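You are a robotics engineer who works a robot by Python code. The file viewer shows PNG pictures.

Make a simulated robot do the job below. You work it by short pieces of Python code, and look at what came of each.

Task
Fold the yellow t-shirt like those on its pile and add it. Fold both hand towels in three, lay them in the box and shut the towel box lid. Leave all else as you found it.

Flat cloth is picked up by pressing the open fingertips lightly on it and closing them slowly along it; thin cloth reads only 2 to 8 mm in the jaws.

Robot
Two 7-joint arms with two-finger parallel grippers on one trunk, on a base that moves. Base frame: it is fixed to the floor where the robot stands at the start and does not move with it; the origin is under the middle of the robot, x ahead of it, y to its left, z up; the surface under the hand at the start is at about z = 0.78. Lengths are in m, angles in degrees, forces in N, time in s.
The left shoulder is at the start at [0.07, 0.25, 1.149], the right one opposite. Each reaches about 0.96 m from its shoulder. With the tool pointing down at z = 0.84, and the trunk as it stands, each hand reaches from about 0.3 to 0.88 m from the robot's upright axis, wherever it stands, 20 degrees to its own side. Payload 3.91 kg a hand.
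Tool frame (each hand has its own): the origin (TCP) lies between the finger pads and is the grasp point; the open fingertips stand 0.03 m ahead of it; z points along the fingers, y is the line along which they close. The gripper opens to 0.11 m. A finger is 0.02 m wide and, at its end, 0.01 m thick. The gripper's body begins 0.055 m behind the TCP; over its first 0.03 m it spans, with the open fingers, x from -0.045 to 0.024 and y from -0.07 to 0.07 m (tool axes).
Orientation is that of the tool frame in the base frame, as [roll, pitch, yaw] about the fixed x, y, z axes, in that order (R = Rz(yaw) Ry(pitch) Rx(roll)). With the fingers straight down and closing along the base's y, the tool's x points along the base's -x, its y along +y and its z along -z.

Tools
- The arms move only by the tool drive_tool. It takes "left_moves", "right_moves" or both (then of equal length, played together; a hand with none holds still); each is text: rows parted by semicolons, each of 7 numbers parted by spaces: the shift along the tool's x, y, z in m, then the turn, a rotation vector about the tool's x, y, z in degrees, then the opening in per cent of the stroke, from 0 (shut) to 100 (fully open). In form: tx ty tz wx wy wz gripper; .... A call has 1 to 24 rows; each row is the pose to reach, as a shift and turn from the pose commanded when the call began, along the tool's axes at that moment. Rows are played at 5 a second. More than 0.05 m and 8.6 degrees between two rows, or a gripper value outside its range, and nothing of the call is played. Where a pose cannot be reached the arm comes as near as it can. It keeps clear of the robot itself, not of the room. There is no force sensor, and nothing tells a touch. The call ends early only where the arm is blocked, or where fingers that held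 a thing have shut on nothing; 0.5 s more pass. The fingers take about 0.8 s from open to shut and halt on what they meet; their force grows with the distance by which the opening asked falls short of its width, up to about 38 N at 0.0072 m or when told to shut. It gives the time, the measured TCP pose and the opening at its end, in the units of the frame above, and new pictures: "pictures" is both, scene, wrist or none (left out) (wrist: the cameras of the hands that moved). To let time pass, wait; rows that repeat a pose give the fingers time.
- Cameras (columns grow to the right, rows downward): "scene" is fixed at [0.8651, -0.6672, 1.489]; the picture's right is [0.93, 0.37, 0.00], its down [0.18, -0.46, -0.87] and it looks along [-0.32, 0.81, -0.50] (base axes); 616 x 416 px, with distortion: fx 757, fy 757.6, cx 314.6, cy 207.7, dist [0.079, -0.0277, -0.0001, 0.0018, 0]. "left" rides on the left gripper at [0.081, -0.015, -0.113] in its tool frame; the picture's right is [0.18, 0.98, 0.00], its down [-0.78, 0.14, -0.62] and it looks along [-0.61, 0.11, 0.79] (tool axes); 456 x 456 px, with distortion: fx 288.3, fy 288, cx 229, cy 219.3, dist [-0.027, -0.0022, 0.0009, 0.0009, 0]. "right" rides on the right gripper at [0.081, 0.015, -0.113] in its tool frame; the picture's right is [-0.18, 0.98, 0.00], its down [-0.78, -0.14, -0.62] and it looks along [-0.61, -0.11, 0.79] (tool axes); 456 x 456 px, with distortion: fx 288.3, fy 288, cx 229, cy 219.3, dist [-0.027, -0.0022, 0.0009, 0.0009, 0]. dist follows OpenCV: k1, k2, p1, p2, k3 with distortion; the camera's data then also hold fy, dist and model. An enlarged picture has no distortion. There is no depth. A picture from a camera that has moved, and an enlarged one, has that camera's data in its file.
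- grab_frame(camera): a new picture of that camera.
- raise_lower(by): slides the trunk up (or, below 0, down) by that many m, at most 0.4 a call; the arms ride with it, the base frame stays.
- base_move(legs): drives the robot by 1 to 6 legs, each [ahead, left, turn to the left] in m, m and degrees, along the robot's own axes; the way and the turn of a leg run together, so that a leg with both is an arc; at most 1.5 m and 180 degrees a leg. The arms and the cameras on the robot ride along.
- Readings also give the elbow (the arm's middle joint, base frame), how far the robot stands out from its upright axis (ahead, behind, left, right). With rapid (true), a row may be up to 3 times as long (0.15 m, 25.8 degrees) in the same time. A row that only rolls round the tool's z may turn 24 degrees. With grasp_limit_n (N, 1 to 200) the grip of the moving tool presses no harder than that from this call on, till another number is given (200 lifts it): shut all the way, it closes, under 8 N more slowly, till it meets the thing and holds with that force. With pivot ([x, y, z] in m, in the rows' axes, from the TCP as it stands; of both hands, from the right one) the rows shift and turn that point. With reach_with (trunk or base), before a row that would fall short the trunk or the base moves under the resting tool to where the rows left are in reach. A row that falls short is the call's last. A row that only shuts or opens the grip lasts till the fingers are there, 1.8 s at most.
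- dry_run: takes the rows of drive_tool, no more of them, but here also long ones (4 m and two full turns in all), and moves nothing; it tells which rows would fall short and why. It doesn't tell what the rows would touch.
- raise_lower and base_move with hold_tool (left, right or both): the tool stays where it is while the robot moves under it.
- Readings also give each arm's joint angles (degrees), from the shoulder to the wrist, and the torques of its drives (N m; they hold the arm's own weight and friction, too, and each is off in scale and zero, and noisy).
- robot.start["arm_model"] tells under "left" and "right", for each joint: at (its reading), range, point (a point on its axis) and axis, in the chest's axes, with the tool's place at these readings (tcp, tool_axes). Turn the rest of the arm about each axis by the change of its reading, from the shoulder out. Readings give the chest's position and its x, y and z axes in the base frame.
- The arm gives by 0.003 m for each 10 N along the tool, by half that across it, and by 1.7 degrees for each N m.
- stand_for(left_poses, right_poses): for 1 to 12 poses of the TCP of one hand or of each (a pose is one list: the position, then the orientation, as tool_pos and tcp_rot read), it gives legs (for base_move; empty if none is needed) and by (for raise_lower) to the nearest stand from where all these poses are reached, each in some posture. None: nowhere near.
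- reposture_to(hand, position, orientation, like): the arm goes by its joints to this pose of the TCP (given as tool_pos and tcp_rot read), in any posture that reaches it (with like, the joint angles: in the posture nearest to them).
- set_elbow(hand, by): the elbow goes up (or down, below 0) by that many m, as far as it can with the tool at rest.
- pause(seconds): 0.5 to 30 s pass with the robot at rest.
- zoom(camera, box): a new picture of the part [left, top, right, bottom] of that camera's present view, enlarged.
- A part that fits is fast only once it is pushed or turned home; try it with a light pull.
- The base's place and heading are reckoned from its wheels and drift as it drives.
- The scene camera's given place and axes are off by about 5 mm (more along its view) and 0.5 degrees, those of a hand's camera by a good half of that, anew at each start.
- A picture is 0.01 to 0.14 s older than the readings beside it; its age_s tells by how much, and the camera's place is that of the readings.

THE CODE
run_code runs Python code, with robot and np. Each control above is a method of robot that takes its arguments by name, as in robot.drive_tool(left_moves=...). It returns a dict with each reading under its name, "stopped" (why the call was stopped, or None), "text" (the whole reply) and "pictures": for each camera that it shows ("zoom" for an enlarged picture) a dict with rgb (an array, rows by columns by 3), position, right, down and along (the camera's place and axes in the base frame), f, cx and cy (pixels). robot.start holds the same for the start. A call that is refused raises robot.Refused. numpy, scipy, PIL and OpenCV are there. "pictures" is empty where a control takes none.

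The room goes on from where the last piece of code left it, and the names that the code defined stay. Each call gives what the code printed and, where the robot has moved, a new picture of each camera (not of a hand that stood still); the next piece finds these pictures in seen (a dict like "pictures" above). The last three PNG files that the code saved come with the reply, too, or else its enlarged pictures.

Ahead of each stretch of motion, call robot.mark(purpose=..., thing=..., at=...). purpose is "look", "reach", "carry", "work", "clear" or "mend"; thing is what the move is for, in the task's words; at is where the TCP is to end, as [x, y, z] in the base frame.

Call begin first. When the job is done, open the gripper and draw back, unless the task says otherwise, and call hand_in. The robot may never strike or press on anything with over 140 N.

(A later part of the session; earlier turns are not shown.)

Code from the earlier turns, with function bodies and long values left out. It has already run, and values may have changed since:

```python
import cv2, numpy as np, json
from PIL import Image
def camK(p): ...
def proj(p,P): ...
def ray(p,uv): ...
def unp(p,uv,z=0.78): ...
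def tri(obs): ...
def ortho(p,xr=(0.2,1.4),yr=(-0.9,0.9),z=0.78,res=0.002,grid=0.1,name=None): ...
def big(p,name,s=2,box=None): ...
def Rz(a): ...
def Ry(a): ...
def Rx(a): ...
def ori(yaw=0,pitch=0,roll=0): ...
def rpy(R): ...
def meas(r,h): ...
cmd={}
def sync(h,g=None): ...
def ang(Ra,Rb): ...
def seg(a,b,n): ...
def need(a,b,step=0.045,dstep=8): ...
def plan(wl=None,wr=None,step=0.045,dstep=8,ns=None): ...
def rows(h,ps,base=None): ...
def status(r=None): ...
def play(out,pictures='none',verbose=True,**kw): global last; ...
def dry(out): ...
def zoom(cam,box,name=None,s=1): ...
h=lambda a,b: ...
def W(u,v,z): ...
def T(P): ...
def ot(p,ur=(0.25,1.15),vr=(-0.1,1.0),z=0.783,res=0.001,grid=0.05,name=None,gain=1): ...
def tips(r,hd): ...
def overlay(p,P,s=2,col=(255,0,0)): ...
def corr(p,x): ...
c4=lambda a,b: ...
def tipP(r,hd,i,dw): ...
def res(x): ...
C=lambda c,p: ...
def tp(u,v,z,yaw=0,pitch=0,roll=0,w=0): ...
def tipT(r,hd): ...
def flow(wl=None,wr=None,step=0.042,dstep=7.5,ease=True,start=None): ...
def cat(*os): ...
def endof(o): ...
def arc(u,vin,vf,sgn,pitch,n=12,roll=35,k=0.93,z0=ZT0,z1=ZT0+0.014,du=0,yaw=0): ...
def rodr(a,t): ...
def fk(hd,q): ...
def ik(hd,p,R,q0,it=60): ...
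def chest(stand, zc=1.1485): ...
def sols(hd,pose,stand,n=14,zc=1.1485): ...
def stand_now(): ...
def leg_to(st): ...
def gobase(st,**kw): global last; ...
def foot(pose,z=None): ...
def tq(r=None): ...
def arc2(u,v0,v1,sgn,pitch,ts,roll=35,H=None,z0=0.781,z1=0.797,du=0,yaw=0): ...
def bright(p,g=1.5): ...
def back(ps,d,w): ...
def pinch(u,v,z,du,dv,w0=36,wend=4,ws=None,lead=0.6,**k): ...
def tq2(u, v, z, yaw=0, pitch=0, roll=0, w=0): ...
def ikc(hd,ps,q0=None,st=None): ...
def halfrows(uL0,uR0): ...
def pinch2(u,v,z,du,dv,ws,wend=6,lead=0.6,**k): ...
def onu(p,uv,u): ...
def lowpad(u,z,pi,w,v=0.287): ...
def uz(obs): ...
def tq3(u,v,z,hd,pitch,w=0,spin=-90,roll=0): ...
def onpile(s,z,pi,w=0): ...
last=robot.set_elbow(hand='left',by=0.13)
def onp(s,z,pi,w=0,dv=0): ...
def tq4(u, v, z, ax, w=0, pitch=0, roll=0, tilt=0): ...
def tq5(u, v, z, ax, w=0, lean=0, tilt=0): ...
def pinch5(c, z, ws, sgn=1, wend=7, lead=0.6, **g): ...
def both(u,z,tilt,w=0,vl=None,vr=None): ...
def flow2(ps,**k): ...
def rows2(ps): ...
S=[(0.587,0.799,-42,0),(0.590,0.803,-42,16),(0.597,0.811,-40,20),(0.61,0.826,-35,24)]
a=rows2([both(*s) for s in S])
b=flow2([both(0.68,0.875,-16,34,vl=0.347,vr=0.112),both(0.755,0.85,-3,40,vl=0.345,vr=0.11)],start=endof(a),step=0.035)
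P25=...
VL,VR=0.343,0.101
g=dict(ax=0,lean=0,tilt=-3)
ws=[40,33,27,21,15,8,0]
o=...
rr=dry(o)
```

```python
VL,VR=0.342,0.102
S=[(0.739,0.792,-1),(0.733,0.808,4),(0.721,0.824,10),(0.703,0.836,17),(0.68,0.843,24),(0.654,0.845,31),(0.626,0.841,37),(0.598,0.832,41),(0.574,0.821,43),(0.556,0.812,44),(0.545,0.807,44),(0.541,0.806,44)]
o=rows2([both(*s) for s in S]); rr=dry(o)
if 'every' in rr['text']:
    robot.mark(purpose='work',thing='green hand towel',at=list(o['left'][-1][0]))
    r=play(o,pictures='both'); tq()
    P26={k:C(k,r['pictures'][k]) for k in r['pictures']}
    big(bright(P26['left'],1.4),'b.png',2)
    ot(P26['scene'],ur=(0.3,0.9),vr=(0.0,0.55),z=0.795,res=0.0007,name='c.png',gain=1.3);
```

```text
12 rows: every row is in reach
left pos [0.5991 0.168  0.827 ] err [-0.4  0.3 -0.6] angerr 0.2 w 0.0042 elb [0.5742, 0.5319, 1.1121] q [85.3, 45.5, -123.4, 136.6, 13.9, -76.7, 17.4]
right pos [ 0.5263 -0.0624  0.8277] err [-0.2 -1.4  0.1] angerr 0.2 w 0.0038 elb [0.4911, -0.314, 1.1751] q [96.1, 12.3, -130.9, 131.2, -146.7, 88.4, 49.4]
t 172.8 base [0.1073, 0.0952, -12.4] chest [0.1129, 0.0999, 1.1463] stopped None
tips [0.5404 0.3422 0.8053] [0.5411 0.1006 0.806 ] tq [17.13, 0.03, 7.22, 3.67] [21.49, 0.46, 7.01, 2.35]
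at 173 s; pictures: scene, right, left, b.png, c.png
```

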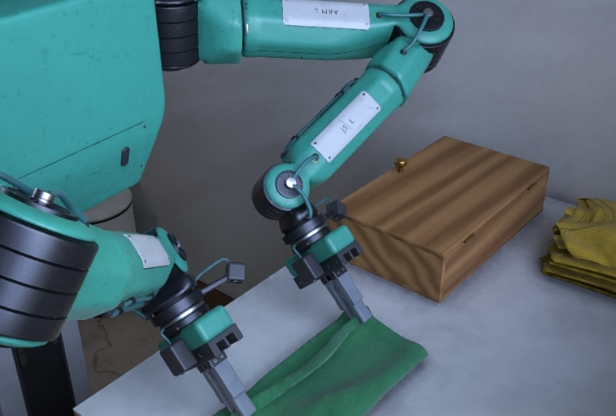

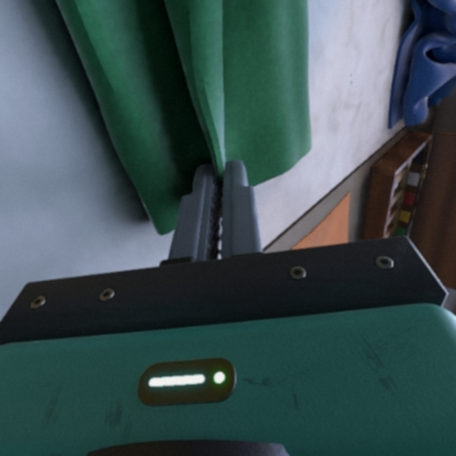

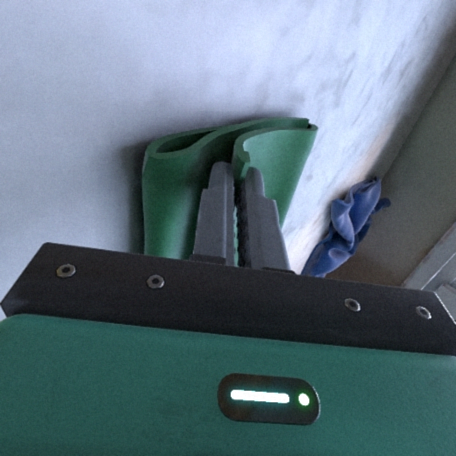

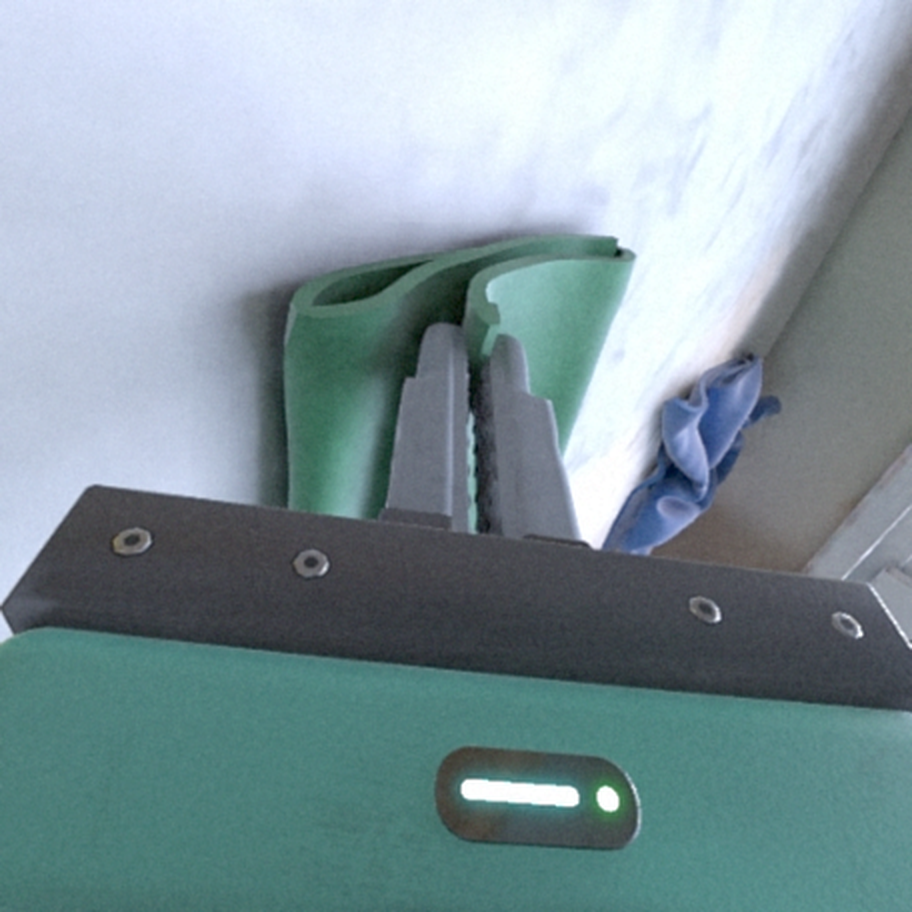

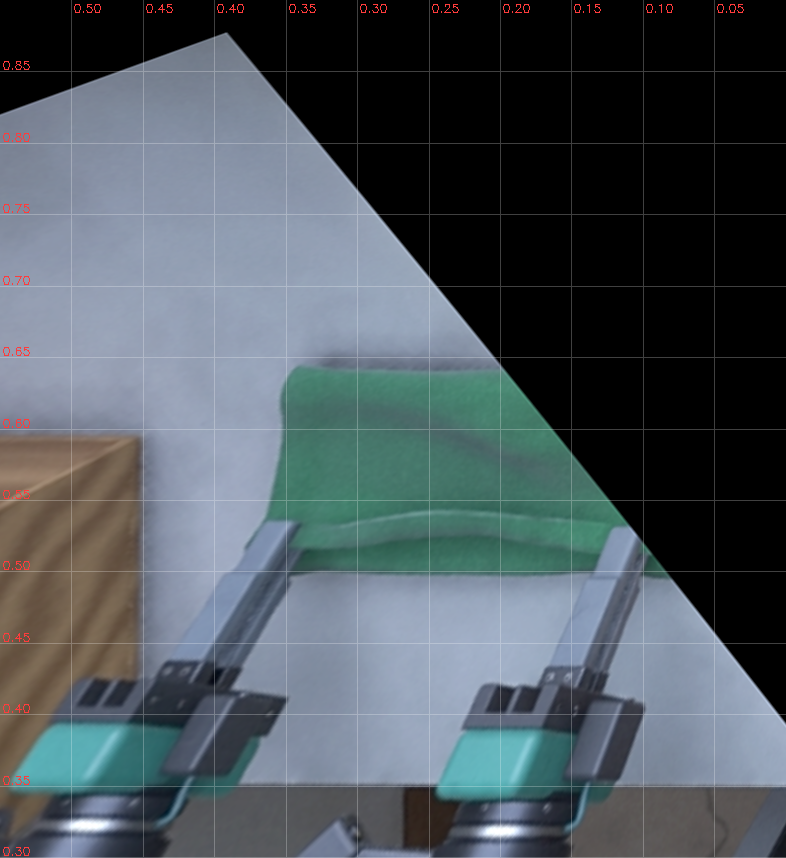

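```python
def track(hd,poses,st,q0,zc=1.147):
    c,Rb=chest(st,zc); q=np.array(q0,float); out=[]
    for ps in poses:
        q,e,P=ik(hd,Rb.T@(ps[0]-c),Rb.T@ps[1],q,100); out.append((q,e,T(c+Rb@P[3]),T(c+Rb@P[5])))
    return out
def vmax(st,ps,hd='left',zc=1.147):
    c,Rb=chest(st,zc); s=T(c+Rb@np.array([0.066,0.248,0])); w=T(ps[0]-0.19*ps[1][:,2]); d=np.linalg.norm(w-s); a=(w-s)/d
    x=(0.401**2-0.37**2+d*d)/(2*d); return round(s[1]+a[1]*x+np.sqrt(max(0,0.401**2-x*x))*np.sqrt(1-a[1]**2),3)
HG=np.array([0.587,0.860]); KN=np.array([0.388,0.889]); KV=0.653
def lidpose(a,rel=68,w=0,ahead=0.008,rot=None):
    d=KN-HG; c,s=np.cos(np.radians(a)),np.sin(np.radians(a)); k=HG+np.array([d[0]*c+d[1]*s,-d[0]*s+d[1]*c]); pi=rel-a if rot is None else rot
    return tq2(k[0]+ahead*np.sin(np.radians(pi)),KV,k[1]-ahead*np.cos(np.radians(pi)),0,pi,0,w)
lidp=[lidpose(a,rot=min(40,68-a)) for a in range(0,101,10)]
for st in [(0.073,0.123,5),(0.07,0.14,20),(0.07,0.18,15),(0.07,0.2,20),(0.05,0.2,15),(0.05,0.18,25),(0.1,0.2,20)]:
    R_=track('right',[tq5(0.563,v,z,90,0,0,6) for v,z in ((0.135,0.78),(0.35,0.93),(0.57,0.93),(0.57,0.79))],st,[90,15,-110,100,-90,80,-80])
    Lp_=[tq5(0.563 if v<0.4 else 0.478,v,z,90,0,0,-6) for v,z in ((0.31,0.78),(0.52,0.93),(0.745,0.93),(0.745,0.79))]
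    R_=track('right',[tq5(0.563 if v<0.2 else 0.478,v,z,90,0,0,6) for v,z in ((0.135,0.78),(0.35,0.93),(0.57,0.93),(0.57,0.79))],st,[90,15,-110,100,-90,80,-80])
    L_=track('left',Lp_,st,[90,40,-110,100,90,-80,40]); K_=track('left',lidp,st,[90,60,-110,120,80,-60,40])
    print(st,'R',[round(x[1],3) for x in R_],[round(x[0][1]) for x in R_],'L',[round(x[1],3) for x in L_],'vmax',vmax(st,Lp_[-1]),'lid',round(max(x[1] for x in K_),3),max(vmax(st,p) for p in lidp))
```

```text
(0.073, 0.123, 5) R [np.float64(0.0), np.float64(0.0), np.float64(0.186), np.float64(0.178)] [25, -5, -20, -20] L [np.float64(0.0), np.float64(0.0), np.float64(0.0), np.float64(0.0)] vmax 0.777 lid 0.0 0.776
(0.07, 0.14, 20) R [np.float64(0.0), np.float64(0.0), np.float64(0.0), np.float64(0.0)] [46, 14, -17, -19] L [np.float64(0.0), np.float64(0.0), np.float64(0.0), np.float64(0.0)] vmax 0.79 lid 0.012 0.797
(0.07, 0.18, 15) R [np.float64(0.0), np.float64(0.0), np.float64(0.0), np.float64(0.0)] [46, 14, -17, -19] L [np.float64(0.0), np.float64(0.0), np.float64(0.0), np.float64(0.0)] vmax 0.834 lid 0.004 0.837
(0.07, 0.2, 20) R [np.float64(0.0), np.float64(0.0), np.float64(0.0), np.float64(0.0)] [56, 22, -8, -10] L [np.float64(0.0), np.float64(0.0), np.float64(0.0), np.float64(0.0)] vmax 0.848 lid 0.003 0.858
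(0.05, 0.2, 15) R [np.float64(0.0), np.float64(0.0), np.float64(0.0), np.float64(0.0)] [48, 18, -13, -15] L [np.float64(0.0), np.float64(0.0), np.float64(0.0), np.float64(0.0)] vmax 0.849 lid 0.005 0.859
(0.05, 0.18, 25) R [np.float64(0.0), np.float64(0.0), np.float64(0.0), np.float64(0.0)] [59, 26, -3, -6] L [np.float64(0.0), np.float64(0.0), np.float64(0.0), np.float64(0.0)] vmax 0.816 lid 0.03 0.834
(0.1, 0.2, 20) R [np.float64(0.0), np.float64(0.0), np.float64(0.0), np.float64(0.0)] [55, 20, -9, -11] L [np.float64(0.0), np.float64(0.0), np.float64(0.0), np.float64(0.0)] vmax 0.853 lid 0.021 0.857
at 173 s; pictures: none, as the robot has not moved
```

```python
S=[(0.538,0.806,44,0),(0.535,0.81,44,16),(0.529,0.818,41,20),(0.519,0.835,35,24)]
a=rows2([both(*s) for s in S])
for p0 in (45,35):
    preK=tq2(0.388-0.04*np.sin(np.radians(p0)),KV,0.889+0.04*np.cos(np.radians(p0))+0.01,0,p0,0,50)
    waitR=tq5(0.53,0.11,0.93,80,58,-5,3)
    b=flow([tq2(0.49,0.45,0.95,-55,22,0,40),tq2(0.39,0.61,0.975,-12,p0-5,0,50),preK],[tq2(0.51,0.10,0.88,-65,22,0,40),tq2(0.52,0.105,0.92,-25,8,0,50),waitR],start=endof(a),ease=True)
    lp=[lidpose(x,rot=min(p0,68-x)) for x in range(0,101,10)]
    oo=cat(a,b); sub={k:v[1::2] for k,v in oo.items()}
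    dry({'left':sub['left']+lp,'right':sub['right']+[waitR]*len(lp)})
```

```text
20 rows: left hand would fall short: row 6, 7, 8, 9, 10 (row 6: joint 4 at its end (1 is at the shoulder); short by 0.019 m and 5.0 degrees; another posture of the arm reaches the last pose; with reach_with the robot looks for a place from which the rows are in reach)
20 rows: left hand would fall short: row 6, 7, 8 (row 6: joint 4 at its end (1 is at the shoulder); short by 0.011 m and 3.0 degrees; another posture of the arm reaches the last pose; with reach_with the robot looks for a place from which the rows are in reach)
at 173 s; pictures: scene
```

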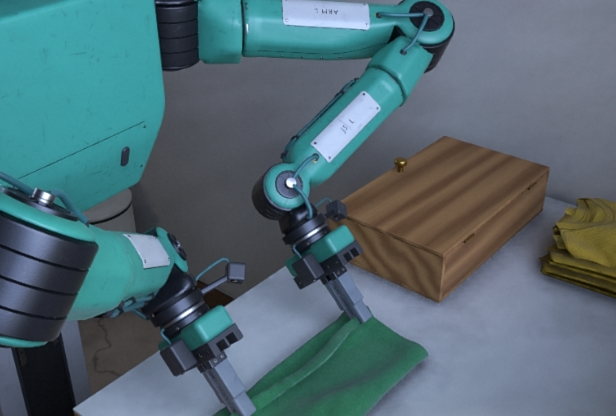

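```python
p0=18
preK=tq2(0.380,KV,0.94,0,p0,0,50)
waitR=tq5(0.53,0.11,0.93,85,58,-5,3)
b=flow([tq2(0.51,0.44,0.94,-55,18,0,40),tq2(0.44,0.61,0.965,-15,14,0,50),preK],[tq2(0.51,0.10,0.88,-60,22,0,40),tq2(0.52,0.105,0.92,-22,8,0,50),waitR],start=endof(a),ease=True)
lp=[lidpose(x,rot=min(p0,68-x)) for x in range(0,101,10)]
oo=cat(a,b); sub={k:v[1::2] for k,v in oo.items()}
dry({'left':sub['left']+lp,'right':sub['right']+[waitR]*len(lp)})
rr=dry(oo)
if 'every' in rr['text']:
    robot.mark(purpose='reach',thing='towel box lid',at=list(lp[0][0]))
    r=play(oo,pictures='both'); tq(); print('elbow',T(r['left_elbow']))
    P27={k:C(k,r['pictures'][k]) for k in r['pictures']}
    zk=C('left',zoom('left',[170,70,310,210])); big(bright(zk,1.3),'a.png',2)
    zks=C('scene',zoom('scene',[360,140,450,200])); big(bright(zks,1.3),'b.png',2)
    ot(P27['right'],ur=(0.4,0.8),vr=(-0.05,0.45),z=0.795,res=0.0006,name='c.png',gain=1.4);
```

```text
20 rows: every row is in reach
18 rows: every row is in reach
left pos [0.5514 0.5097 0.9679] err [-0.3  0.3 -0.6] angerr 0.2 w 0.0509 elb [0.1851, 0.7219, 1.0881] q [112.7, 113.8, -105.9, 135.8, 81.6, -82.9, 17.7]
right pos [ 0.5349 -0.0578  0.9597] err [-0.4 -1.  -0.1] angerr 0.2 w 0.0566 elb [0.415, -0.3828, 1.307] q [116.9, 25.2, -118.2, 123.3, -83.5, 62.1, -78.0]
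t 177.3 base [0.1073, 0.0952, -12.4] chest [0.1117, 0.101, 1.1481] stopped None
tips [0.3795 0.6533 0.9393] [0.53   0.1089 0.9299] tq [0.55, -7.71, 7.95, 0.84] [21.28, -0.65, 8.68, -1.66]
elbow [-0.0431  0.744   1.0881]
at 177 s; pictures: scene, right, left, a.png, b.png, c.png
```

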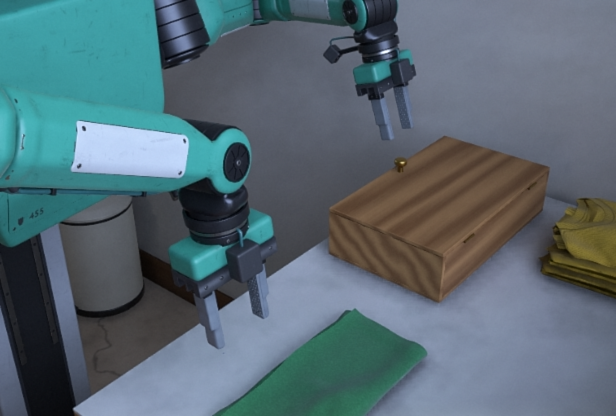

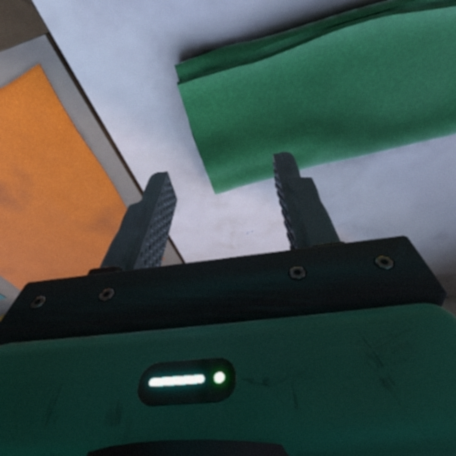

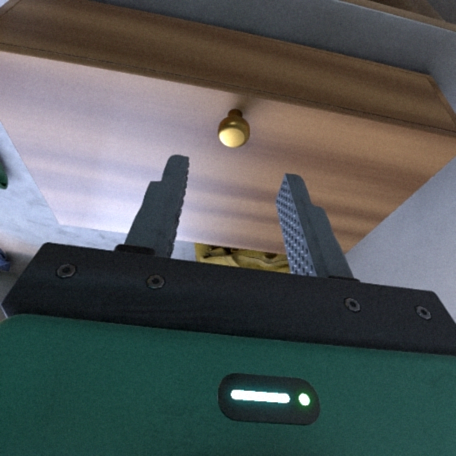

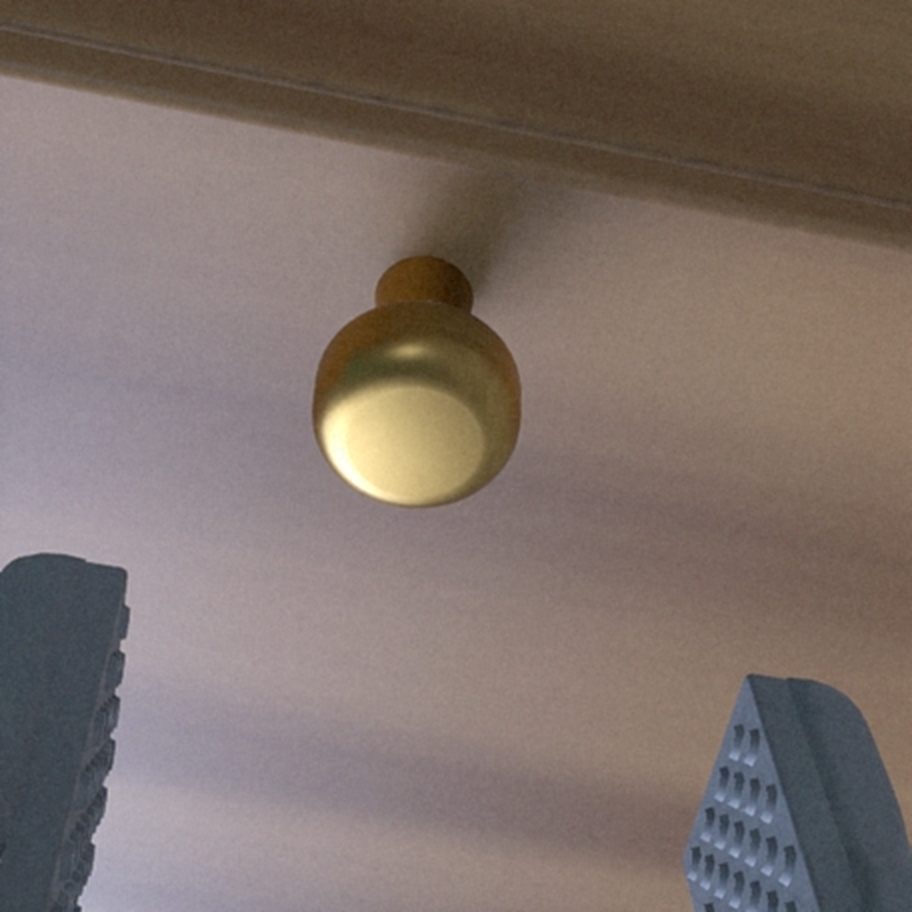

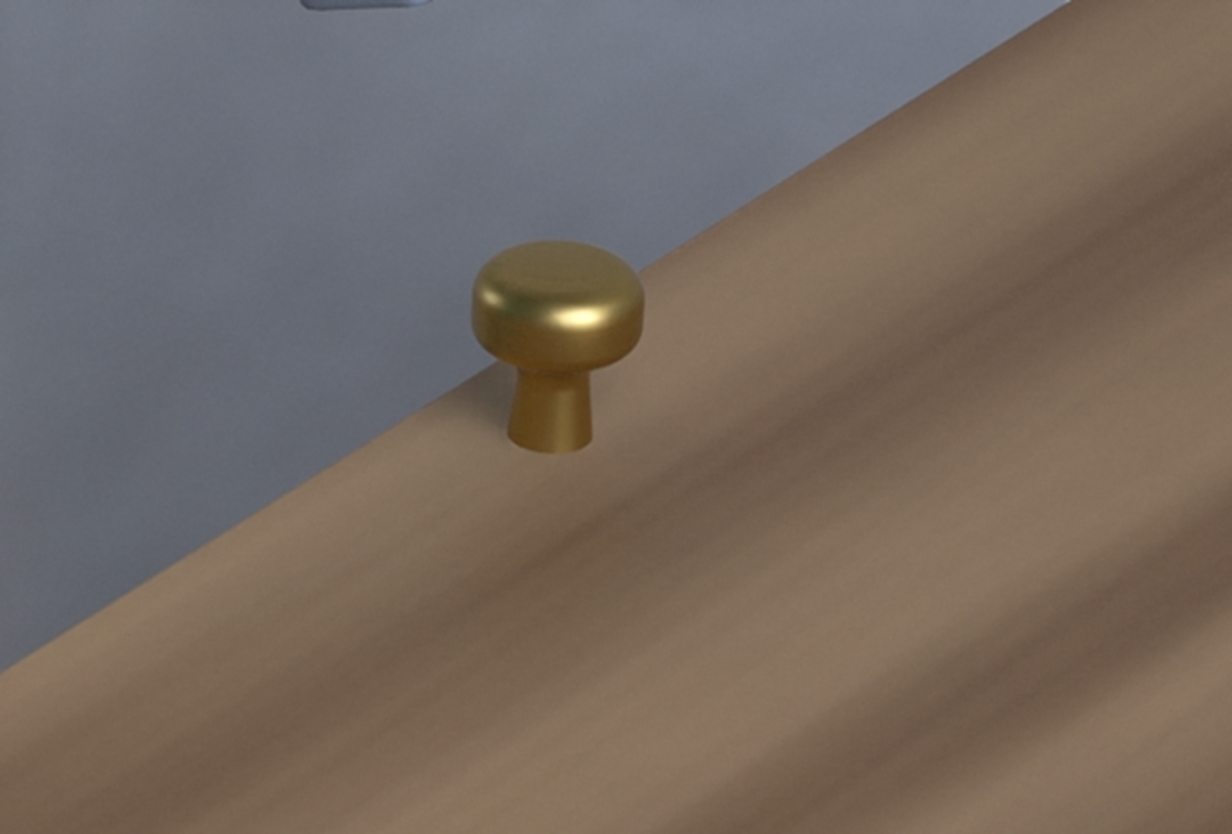

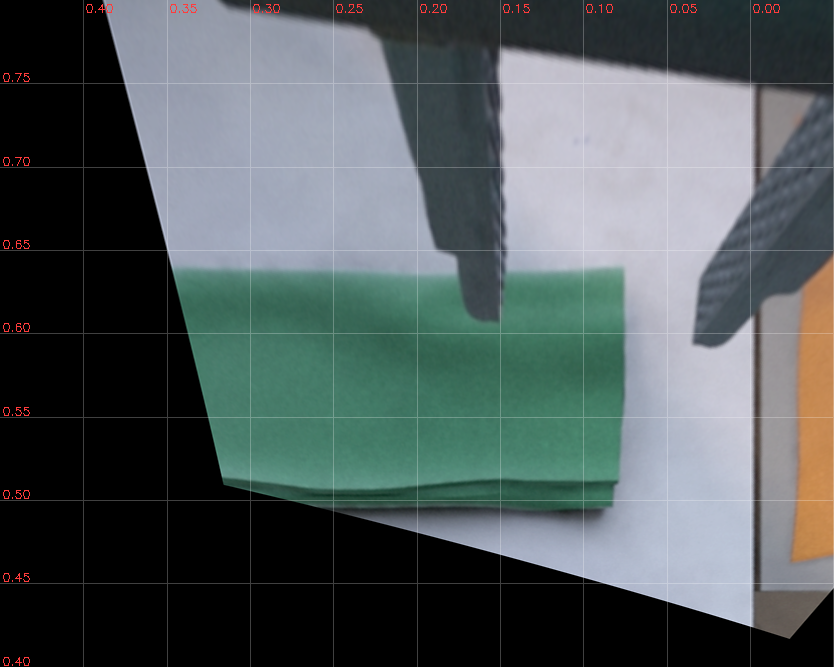

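```python
for n,a_,b_ in [('head',(416,400),(558,305)),('base',(424,297),(550,436))]:
    X,e=tri([(zk,h(*a_)),(zks,h(*b_))]); print(n,T(X),e,'diam',208/2/zk['f']*np.linalg.norm(X-zk['position']),172/2/zks['f']*np.linalg.norm(X-zks['position']))
for z in (0.864,0.867,0.87): print(z,'base',T(unp(zk,h(424,297),z)),'front edge',T(unp(zk,h(450,162),z)),'back right',T(unp(P27['left'],(60,225),z)),'back edge',T(unp(P27['left'],(240,246),z)),'head',T(unp(zk,h(416,400),z+0.021)))
print('bottom FL',T(unp(P27['left'],(429,74),0.779)),'bottom front',T(unp(P27['left'],(228,26),0.779)))
zh=C('scene',zoom('scene',[420,215,510,275])); big(bright(zh,1.3),'b.png',2)
zf=C('left',zoom('left',[0,0,456,456])); big(bright(zf,1.3),'a.png',2)
```

```text
head [0.3894 0.6523 0.8868] [0.001, 0.001] diam 0.02328762084028335 0.022248442337498082
base [0.3897 0.6522 0.8683] [0.0006, 0.0006] diam 0.02495057896196192 0.022382082482086774
0.864 base [0.3922 0.6522 0.864 ] front edge [0.375  0.6517 0.864 ] back right [0.5984 0.4649 0.864 ] back edge [0.5891 0.6967 0.864 ] head [0.3899 0.6518 0.885 ]
0.867 base [0.39   0.6519 0.867 ] front edge [0.3731 0.6515 0.867 ] back right [0.5929 0.4677 0.867 ] back edge [0.5837 0.6957 0.867 ] head [0.3875 0.6515 0.888 ]
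0.87 base [0.3879 0.6516 0.87  ] front edge [0.3713 0.6512 0.87  ] back right [0.5873 0.4705 0.87  ] back edge [0.5783 0.6947 0.87  ] head [0.385  0.6512 0.891 ]
bottom FL [0.3698 0.8273 0.779 ] bottom front [0.3682 0.6375 0.779 ]
at 177 s; pictures: b.png, a.png
```

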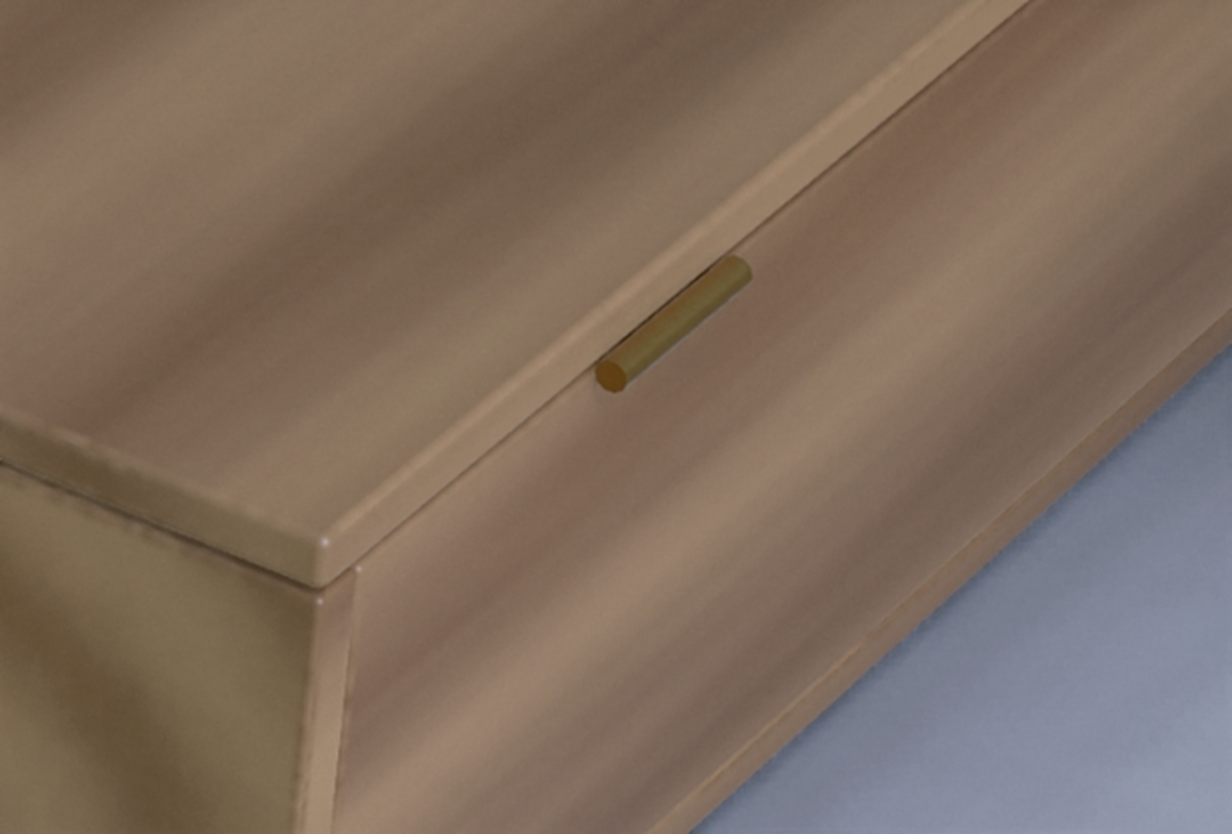

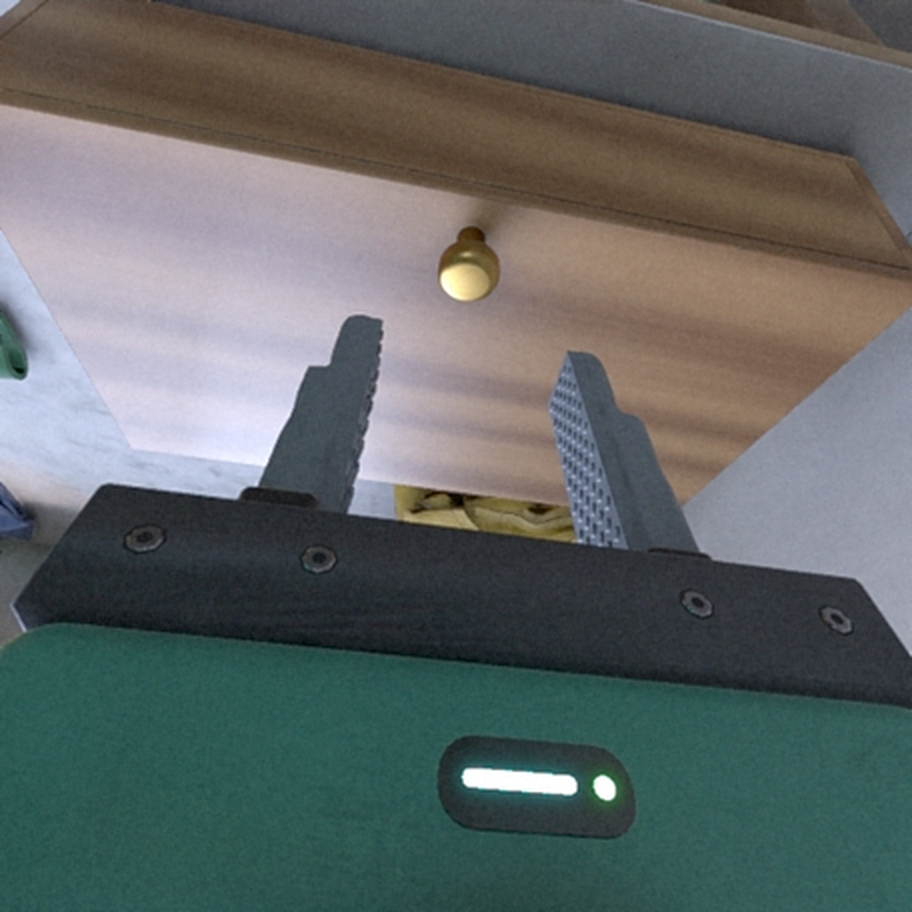

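```python
HG=np.array([0.587,0.860]); KN=np.array([0.389,0.887]); KV=0.652
def lidp_(a,w=0): return lidpose(a,rot=min(p0,66-a),w=w,ahead=0.007)
g0=lidp_(0,44)
o={'left':[back(g0,0.035,48),back(g0,0.015,44),back(g0,0.003,42),back(g0,0,40),back(g0,0,0)]}
r=play(o,grasp_limit_n=16,verbose=False); print(r['left_gripper_width'],r['stopped']); tq()
if 0.016<r['left_gripper_width']<0.026:
    robot.mark(purpose='work',thing='towel box lid',at=list(lidp_(100)[0]))
    r=play({'left':[lidp_(a_) for a_ in (1.5,4,8,13,19,25)]},pictures='both'); tq(); print('elbow',T(r['left_elbow']))
    z=zoom('scene',[300,60,580,320],'a.png',2)
```

```text
0.0217 None
tips [0.391  0.6524 0.8799] [0.5304 0.109  0.9297] tq [0.63, -6.23, 8.04, 2.17] [21.64, 0.05, 9.01, -1.37]
left pos [0.5896 0.497  0.99  ] err [-1.   1.1 -0. ] angerr 0.5 w 0.0217 elb [0.237, 0.727, 1.1061] q [115.0, 105.9, -106.0, 131.7, 83.8, -84.2, 21.4]
right pos [ 0.5352 -0.0569  0.9596] err [-0.1 -0.1 -0.2] angerr 0.2 w 0.0566 elb [0.415, -0.3828, 1.307] q [116.8, 25.2, -118.3, 123.4, -83.6, 62.0, -77.9]
t 181.5 base [0.1072, 0.0952, -12.3] chest [0.112, 0.102, 1.1488] stopped None
tips [0.4196 0.6528 0.9614] [0.53   0.1098 0.9298] tq [3.4, -9.07, 8.18, 2.02] [21.67, 0.16, 8.96, -1.38]
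elbow [0.0047 0.7646 1.1061]
at 181 s; pictures: scene, left, a.png
```

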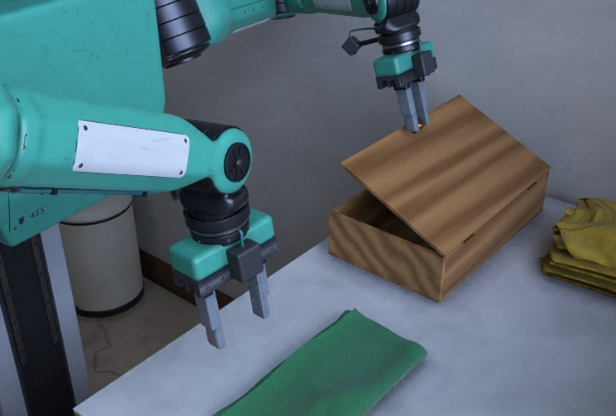

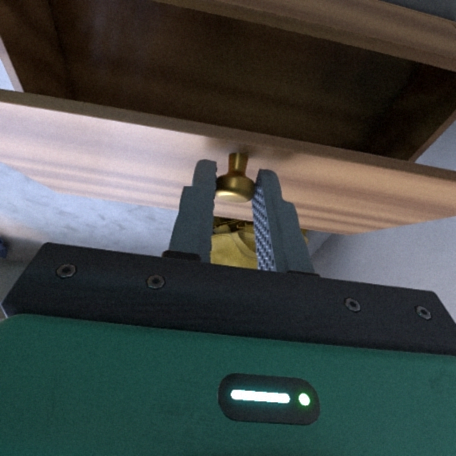

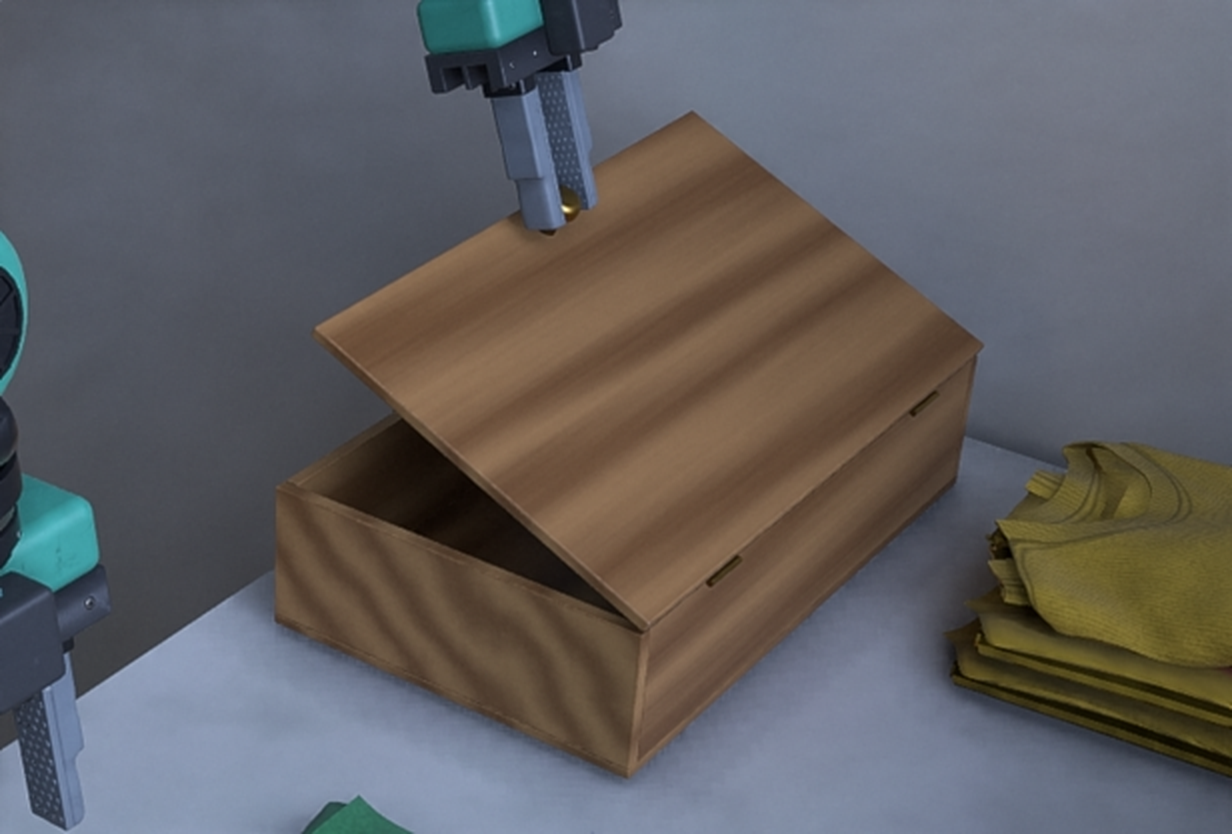

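```python
o={'left':[lidp_(a_) for a_ in (30,37,45,53,61,69,77,84,90,94,96)]}
rr=dry(o)
if 'every' in rr['text']:
    r=play(o,pictures='both'); tq(); print('elbow',T(r['left_elbow']))
    z=zoom('scene',[300,0,600,320],'a.png',2)
```

```text
11 rows: every row is in reach
left pos [0.8151 0.4262 1.0773] err [1.4 1.5 3.3] angerr 0.6 w 0.0217 elb [0.5558, 0.532, 1.2649] q [115.2, 44.7, -122.7, 62.7, 115.4, -115.5, 7.6]
right pos [ 0.535  -0.0576  0.9594] err [-0.3 -0.8 -0.4] angerr 0.2 w 0.0566 elb [0.414, -0.383, 1.3081] q [117.0, 25.2, -118.2, 123.6, -83.6, 62.1, -77.7]
t 184.1 base [0.1073, 0.0952, -12.4] chest [0.1135, 0.1007, 1.1478] stopped None
tips [0.6319 0.6542 1.0513] [0.53   0.1091 0.9296] tq [20.32, -8.18, 7.81, 0.04] [21.52, -0.28, 9.18, -1.73]
elbow [0.3677 0.6758 1.2649]
at 184 s; pictures: scene, left, a.png
```

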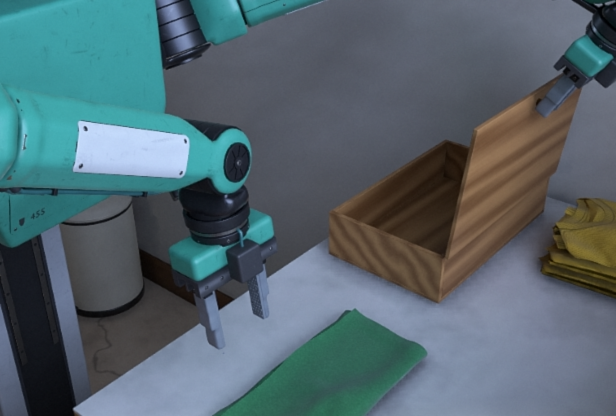

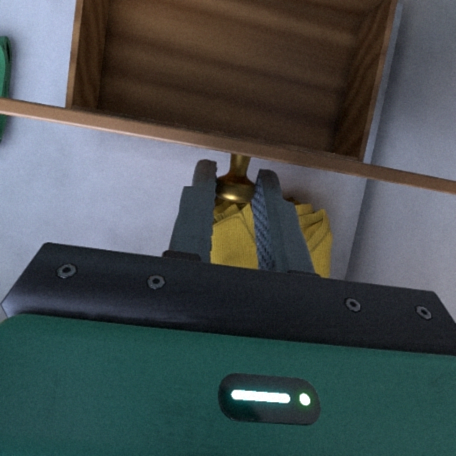

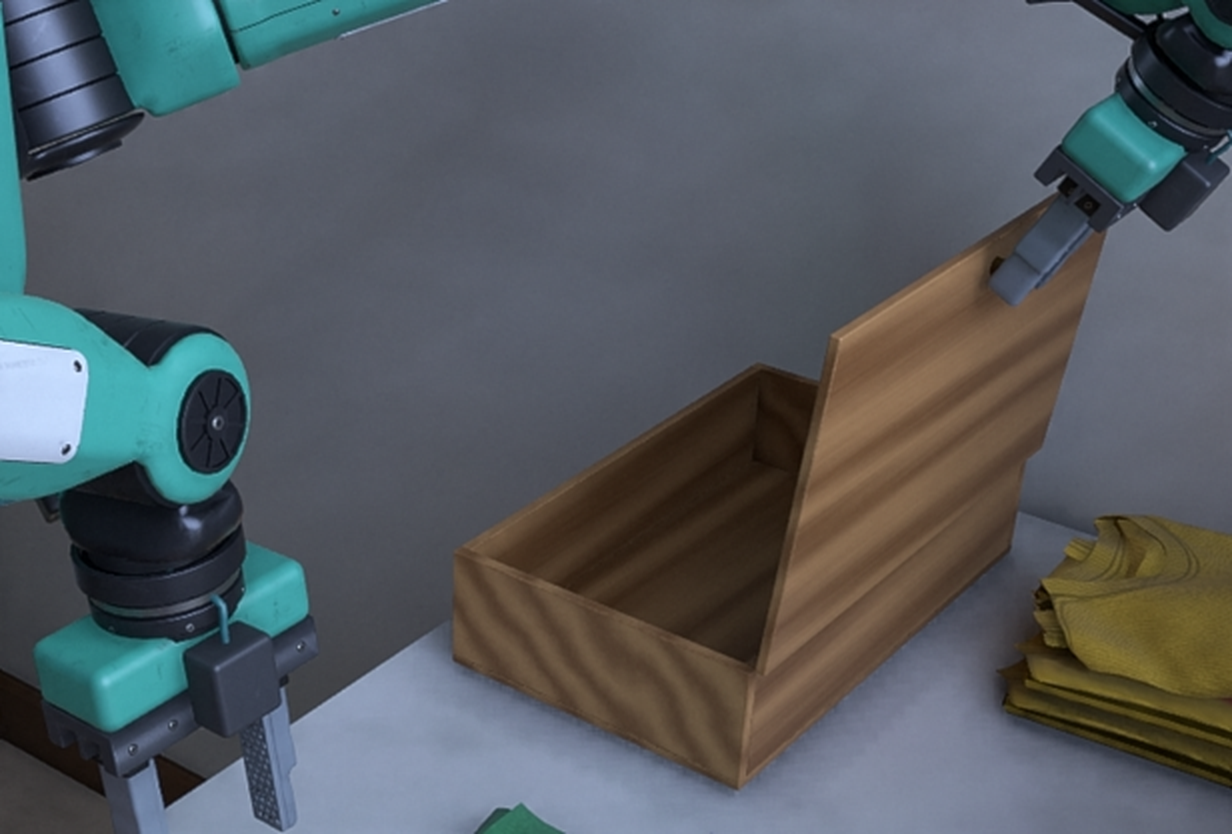

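```python
status()
```

```text
left pos [0.8151 0.4262 1.0773] err [1.4 1.5 3.3] angerr 0.6 w 0.0217 elb [0.5558, 0.532, 1.2649] q [115.2, 44.7, -122.7, 62.7, 115.4, -115.5, 7.6]
right pos [ 0.535  -0.0576  0.9594] err [-0.3 -0.8 -0.4] angerr 0.2 w 0.0566 elb [0.414, -0.383, 1.3081] q [117.0, 25.2, -118.2, 123.6, -83.6, 62.1, -77.7]
t 184.1 base [0.1073, 0.0952, -12.4] chest [0.1135, 0.1007, 1.1478] stopped None
at 184 s; pictures: none, as the robot has not moved
```

```python
S=robot.grab_frame(camera='scene')['pictures']['scene']
Lp=robot.grab_frame(camera='left')['pictures']['left']
Rp=robot.grab_frame(camera='right')['pictures']['right']
big(S,'s.png',2); big(Lp,'l.png',2); big(Rp,'r.png',2)
print(p0, KN, HG, KV)
for a in (90,96,100,105,110,115,120):
    ps=lidp_(a,0); print(a, T(ps[0]+0.03*ps[1][:,2]).round(4))
print(T(cmd['left'][0]+0.03*cmd['left'][1][:,2]))
```

```text
18 [0.389 0.887] [0.587 0.86 ] 0.652
90 [0.6112 0.652  1.0516]
96 [0.631 0.652 1.048]
100 [0.6441 0.652  1.0445]
105 [0.6599 0.652  1.0388]
110 [0.6752 0.652  1.0318]
115 [0.6899 0.652  1.0234]
120 [0.7037 0.652  1.0139]
[0.631 0.652 1.048]
at 184 s; pictures: s.png, l.png, r.png
```

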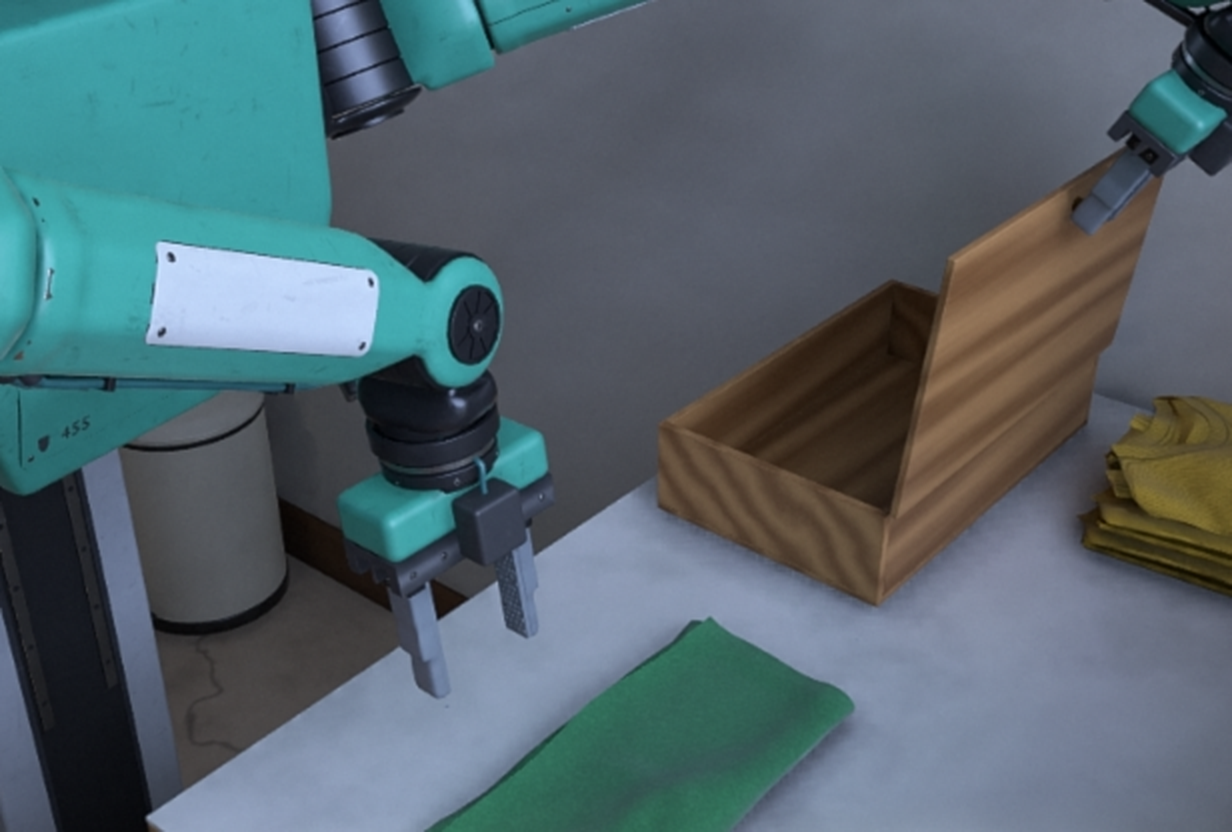

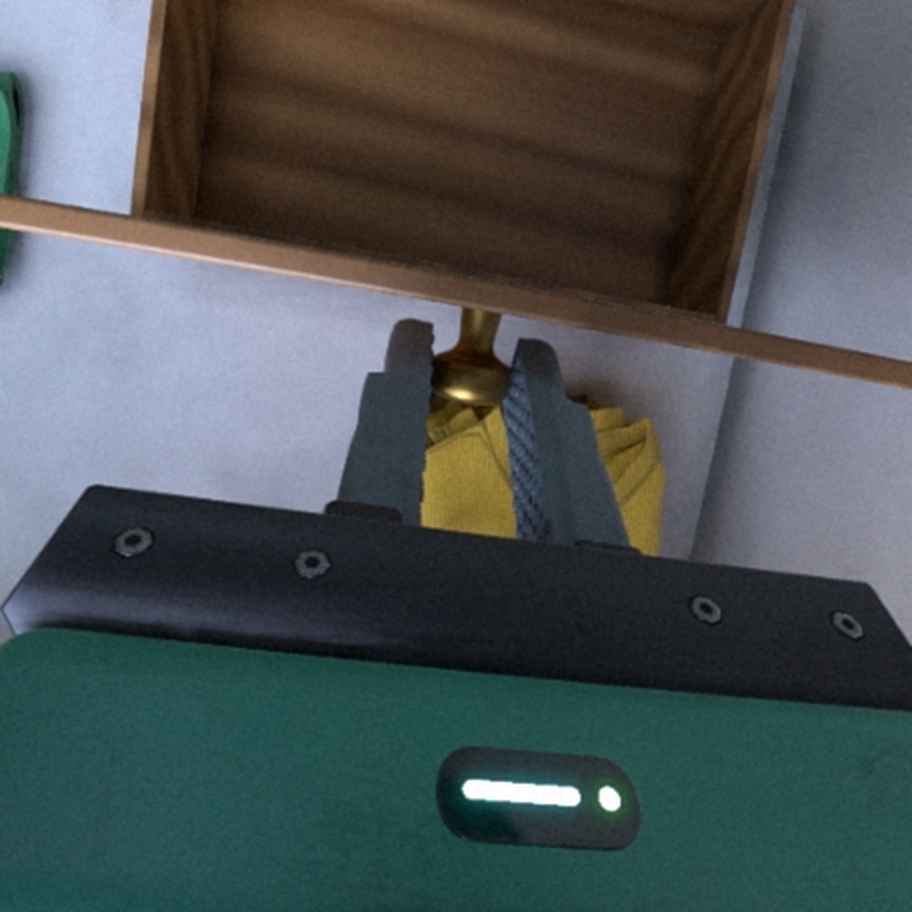

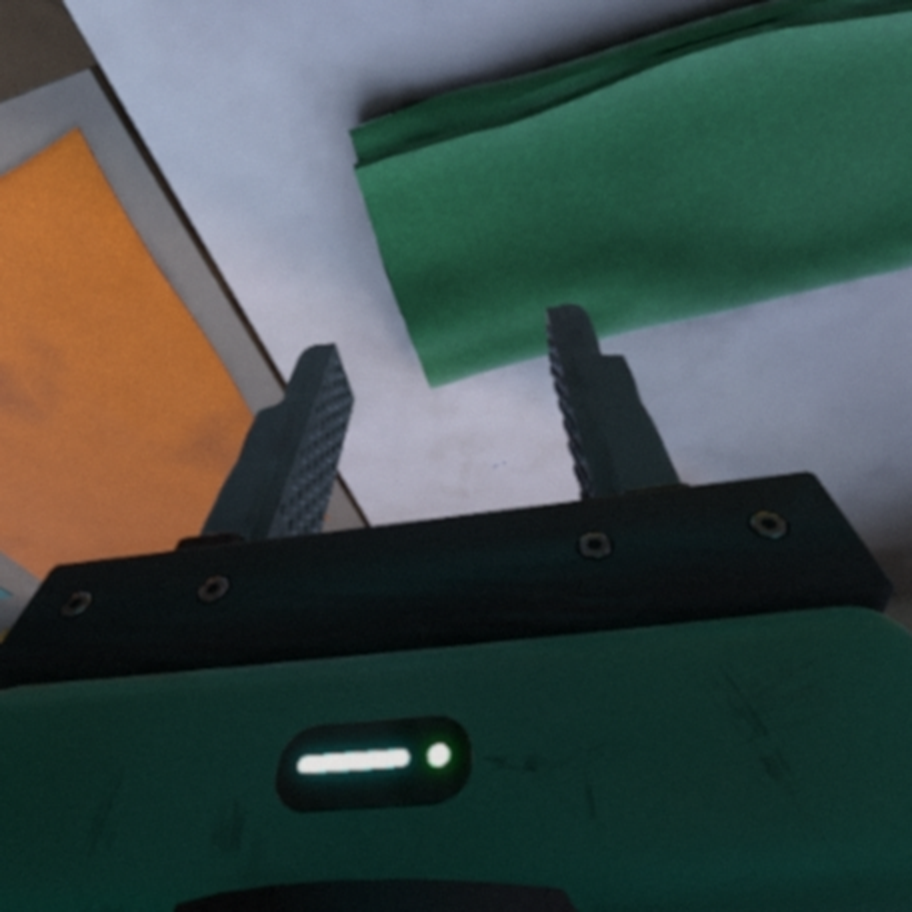

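```python
def lp(a,pitch,w): return lidpose(a,rot=pitch,w=w,ahead=0.007)
seq=[lp(96.5,-29.5,32),lp(98,-29,40),lp(101,-28,42),lp(104.5,-27,42),lp(108,-26,42),lp(111,-25,42),lp(113,-24.5,42)]
o={'left':seq}; rr=dry(o)
for q,e,el,wr in track('left',seq,stand_now(),last['left_joint angles']): print(q.round(0),np.round(e,4),el.round(3))
```

```text
7 rows: every row is in reach
[ 117.   42. -130.   60.  120. -112.    4.] 0.0 [0.373 0.659 1.278]
[ 117.   42. -130.   59.  120. -112.    4.] 0.0 [0.376 0.657 1.276]
[ 116.   41. -130.   58.  120. -111.    3.] 0.0001 [0.382 0.652 1.274]
[ 115.   40. -130.   55.  120. -110.    2.] 0.0002 [0.39  0.646 1.27 ]
[ 113.   38. -129.   53.  120. -109.    1.] 0.0002 [0.398 0.64  1.266]
[ 112.   37. -129.   51.  120. -108.   -0.] 0.0001 [0.404 0.635 1.262]
[ 112.   37. -129.   49.  120. -108.   -1.] 0.0001 [0.409 0.631 1.259]
at 184 s; pictures: scene
```

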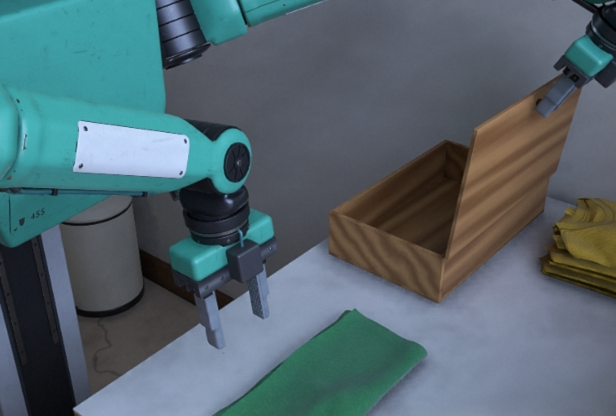

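```python
seq=[lp(96,-29.7,32),lp(96.5,-29.5,40),lp(99,-29,42),lp(102,-28,42),lp(105.5,-27,42),lp(109,-26,42),lp(112,-25,42),lp(113,-24.5,42)]
robot.mark(purpose='clear',thing='towel box lid',at=list(seq[-1][0]))
r=play({'left':seq},pictures='both',grasp_limit_n=200)
S=r['pictures']['scene']; Lp=r['pictures']['left']
big(S,'s.png',2); big(Lp,'l.png',2)
```

```text
left pos [0.8634 0.4086 1.0523] err [-0.5 -0.1 -0.3] angerr 0.2 w 0.0426 elb [0.581, 0.4972, 1.2461] q [109.6, 39.4, -120.0, 52.2, 113.6, -110.6, 3.0]
right pos [ 0.535  -0.0577  0.9598] err [-0.3 -0.9 -0. ] angerr 0.2 w 0.0566 elb [0.4149, -0.3821, 1.308] q [117.1, 25.1, -118.1, 123.6, -83.5, 62.1, -77.6]
t 186.2 base [0.1073, 0.0952, -12.4] chest [0.1139, 0.0999, 1.1478] stopped None
at 186 s; pictures: scene, left, s.png, l.png
```

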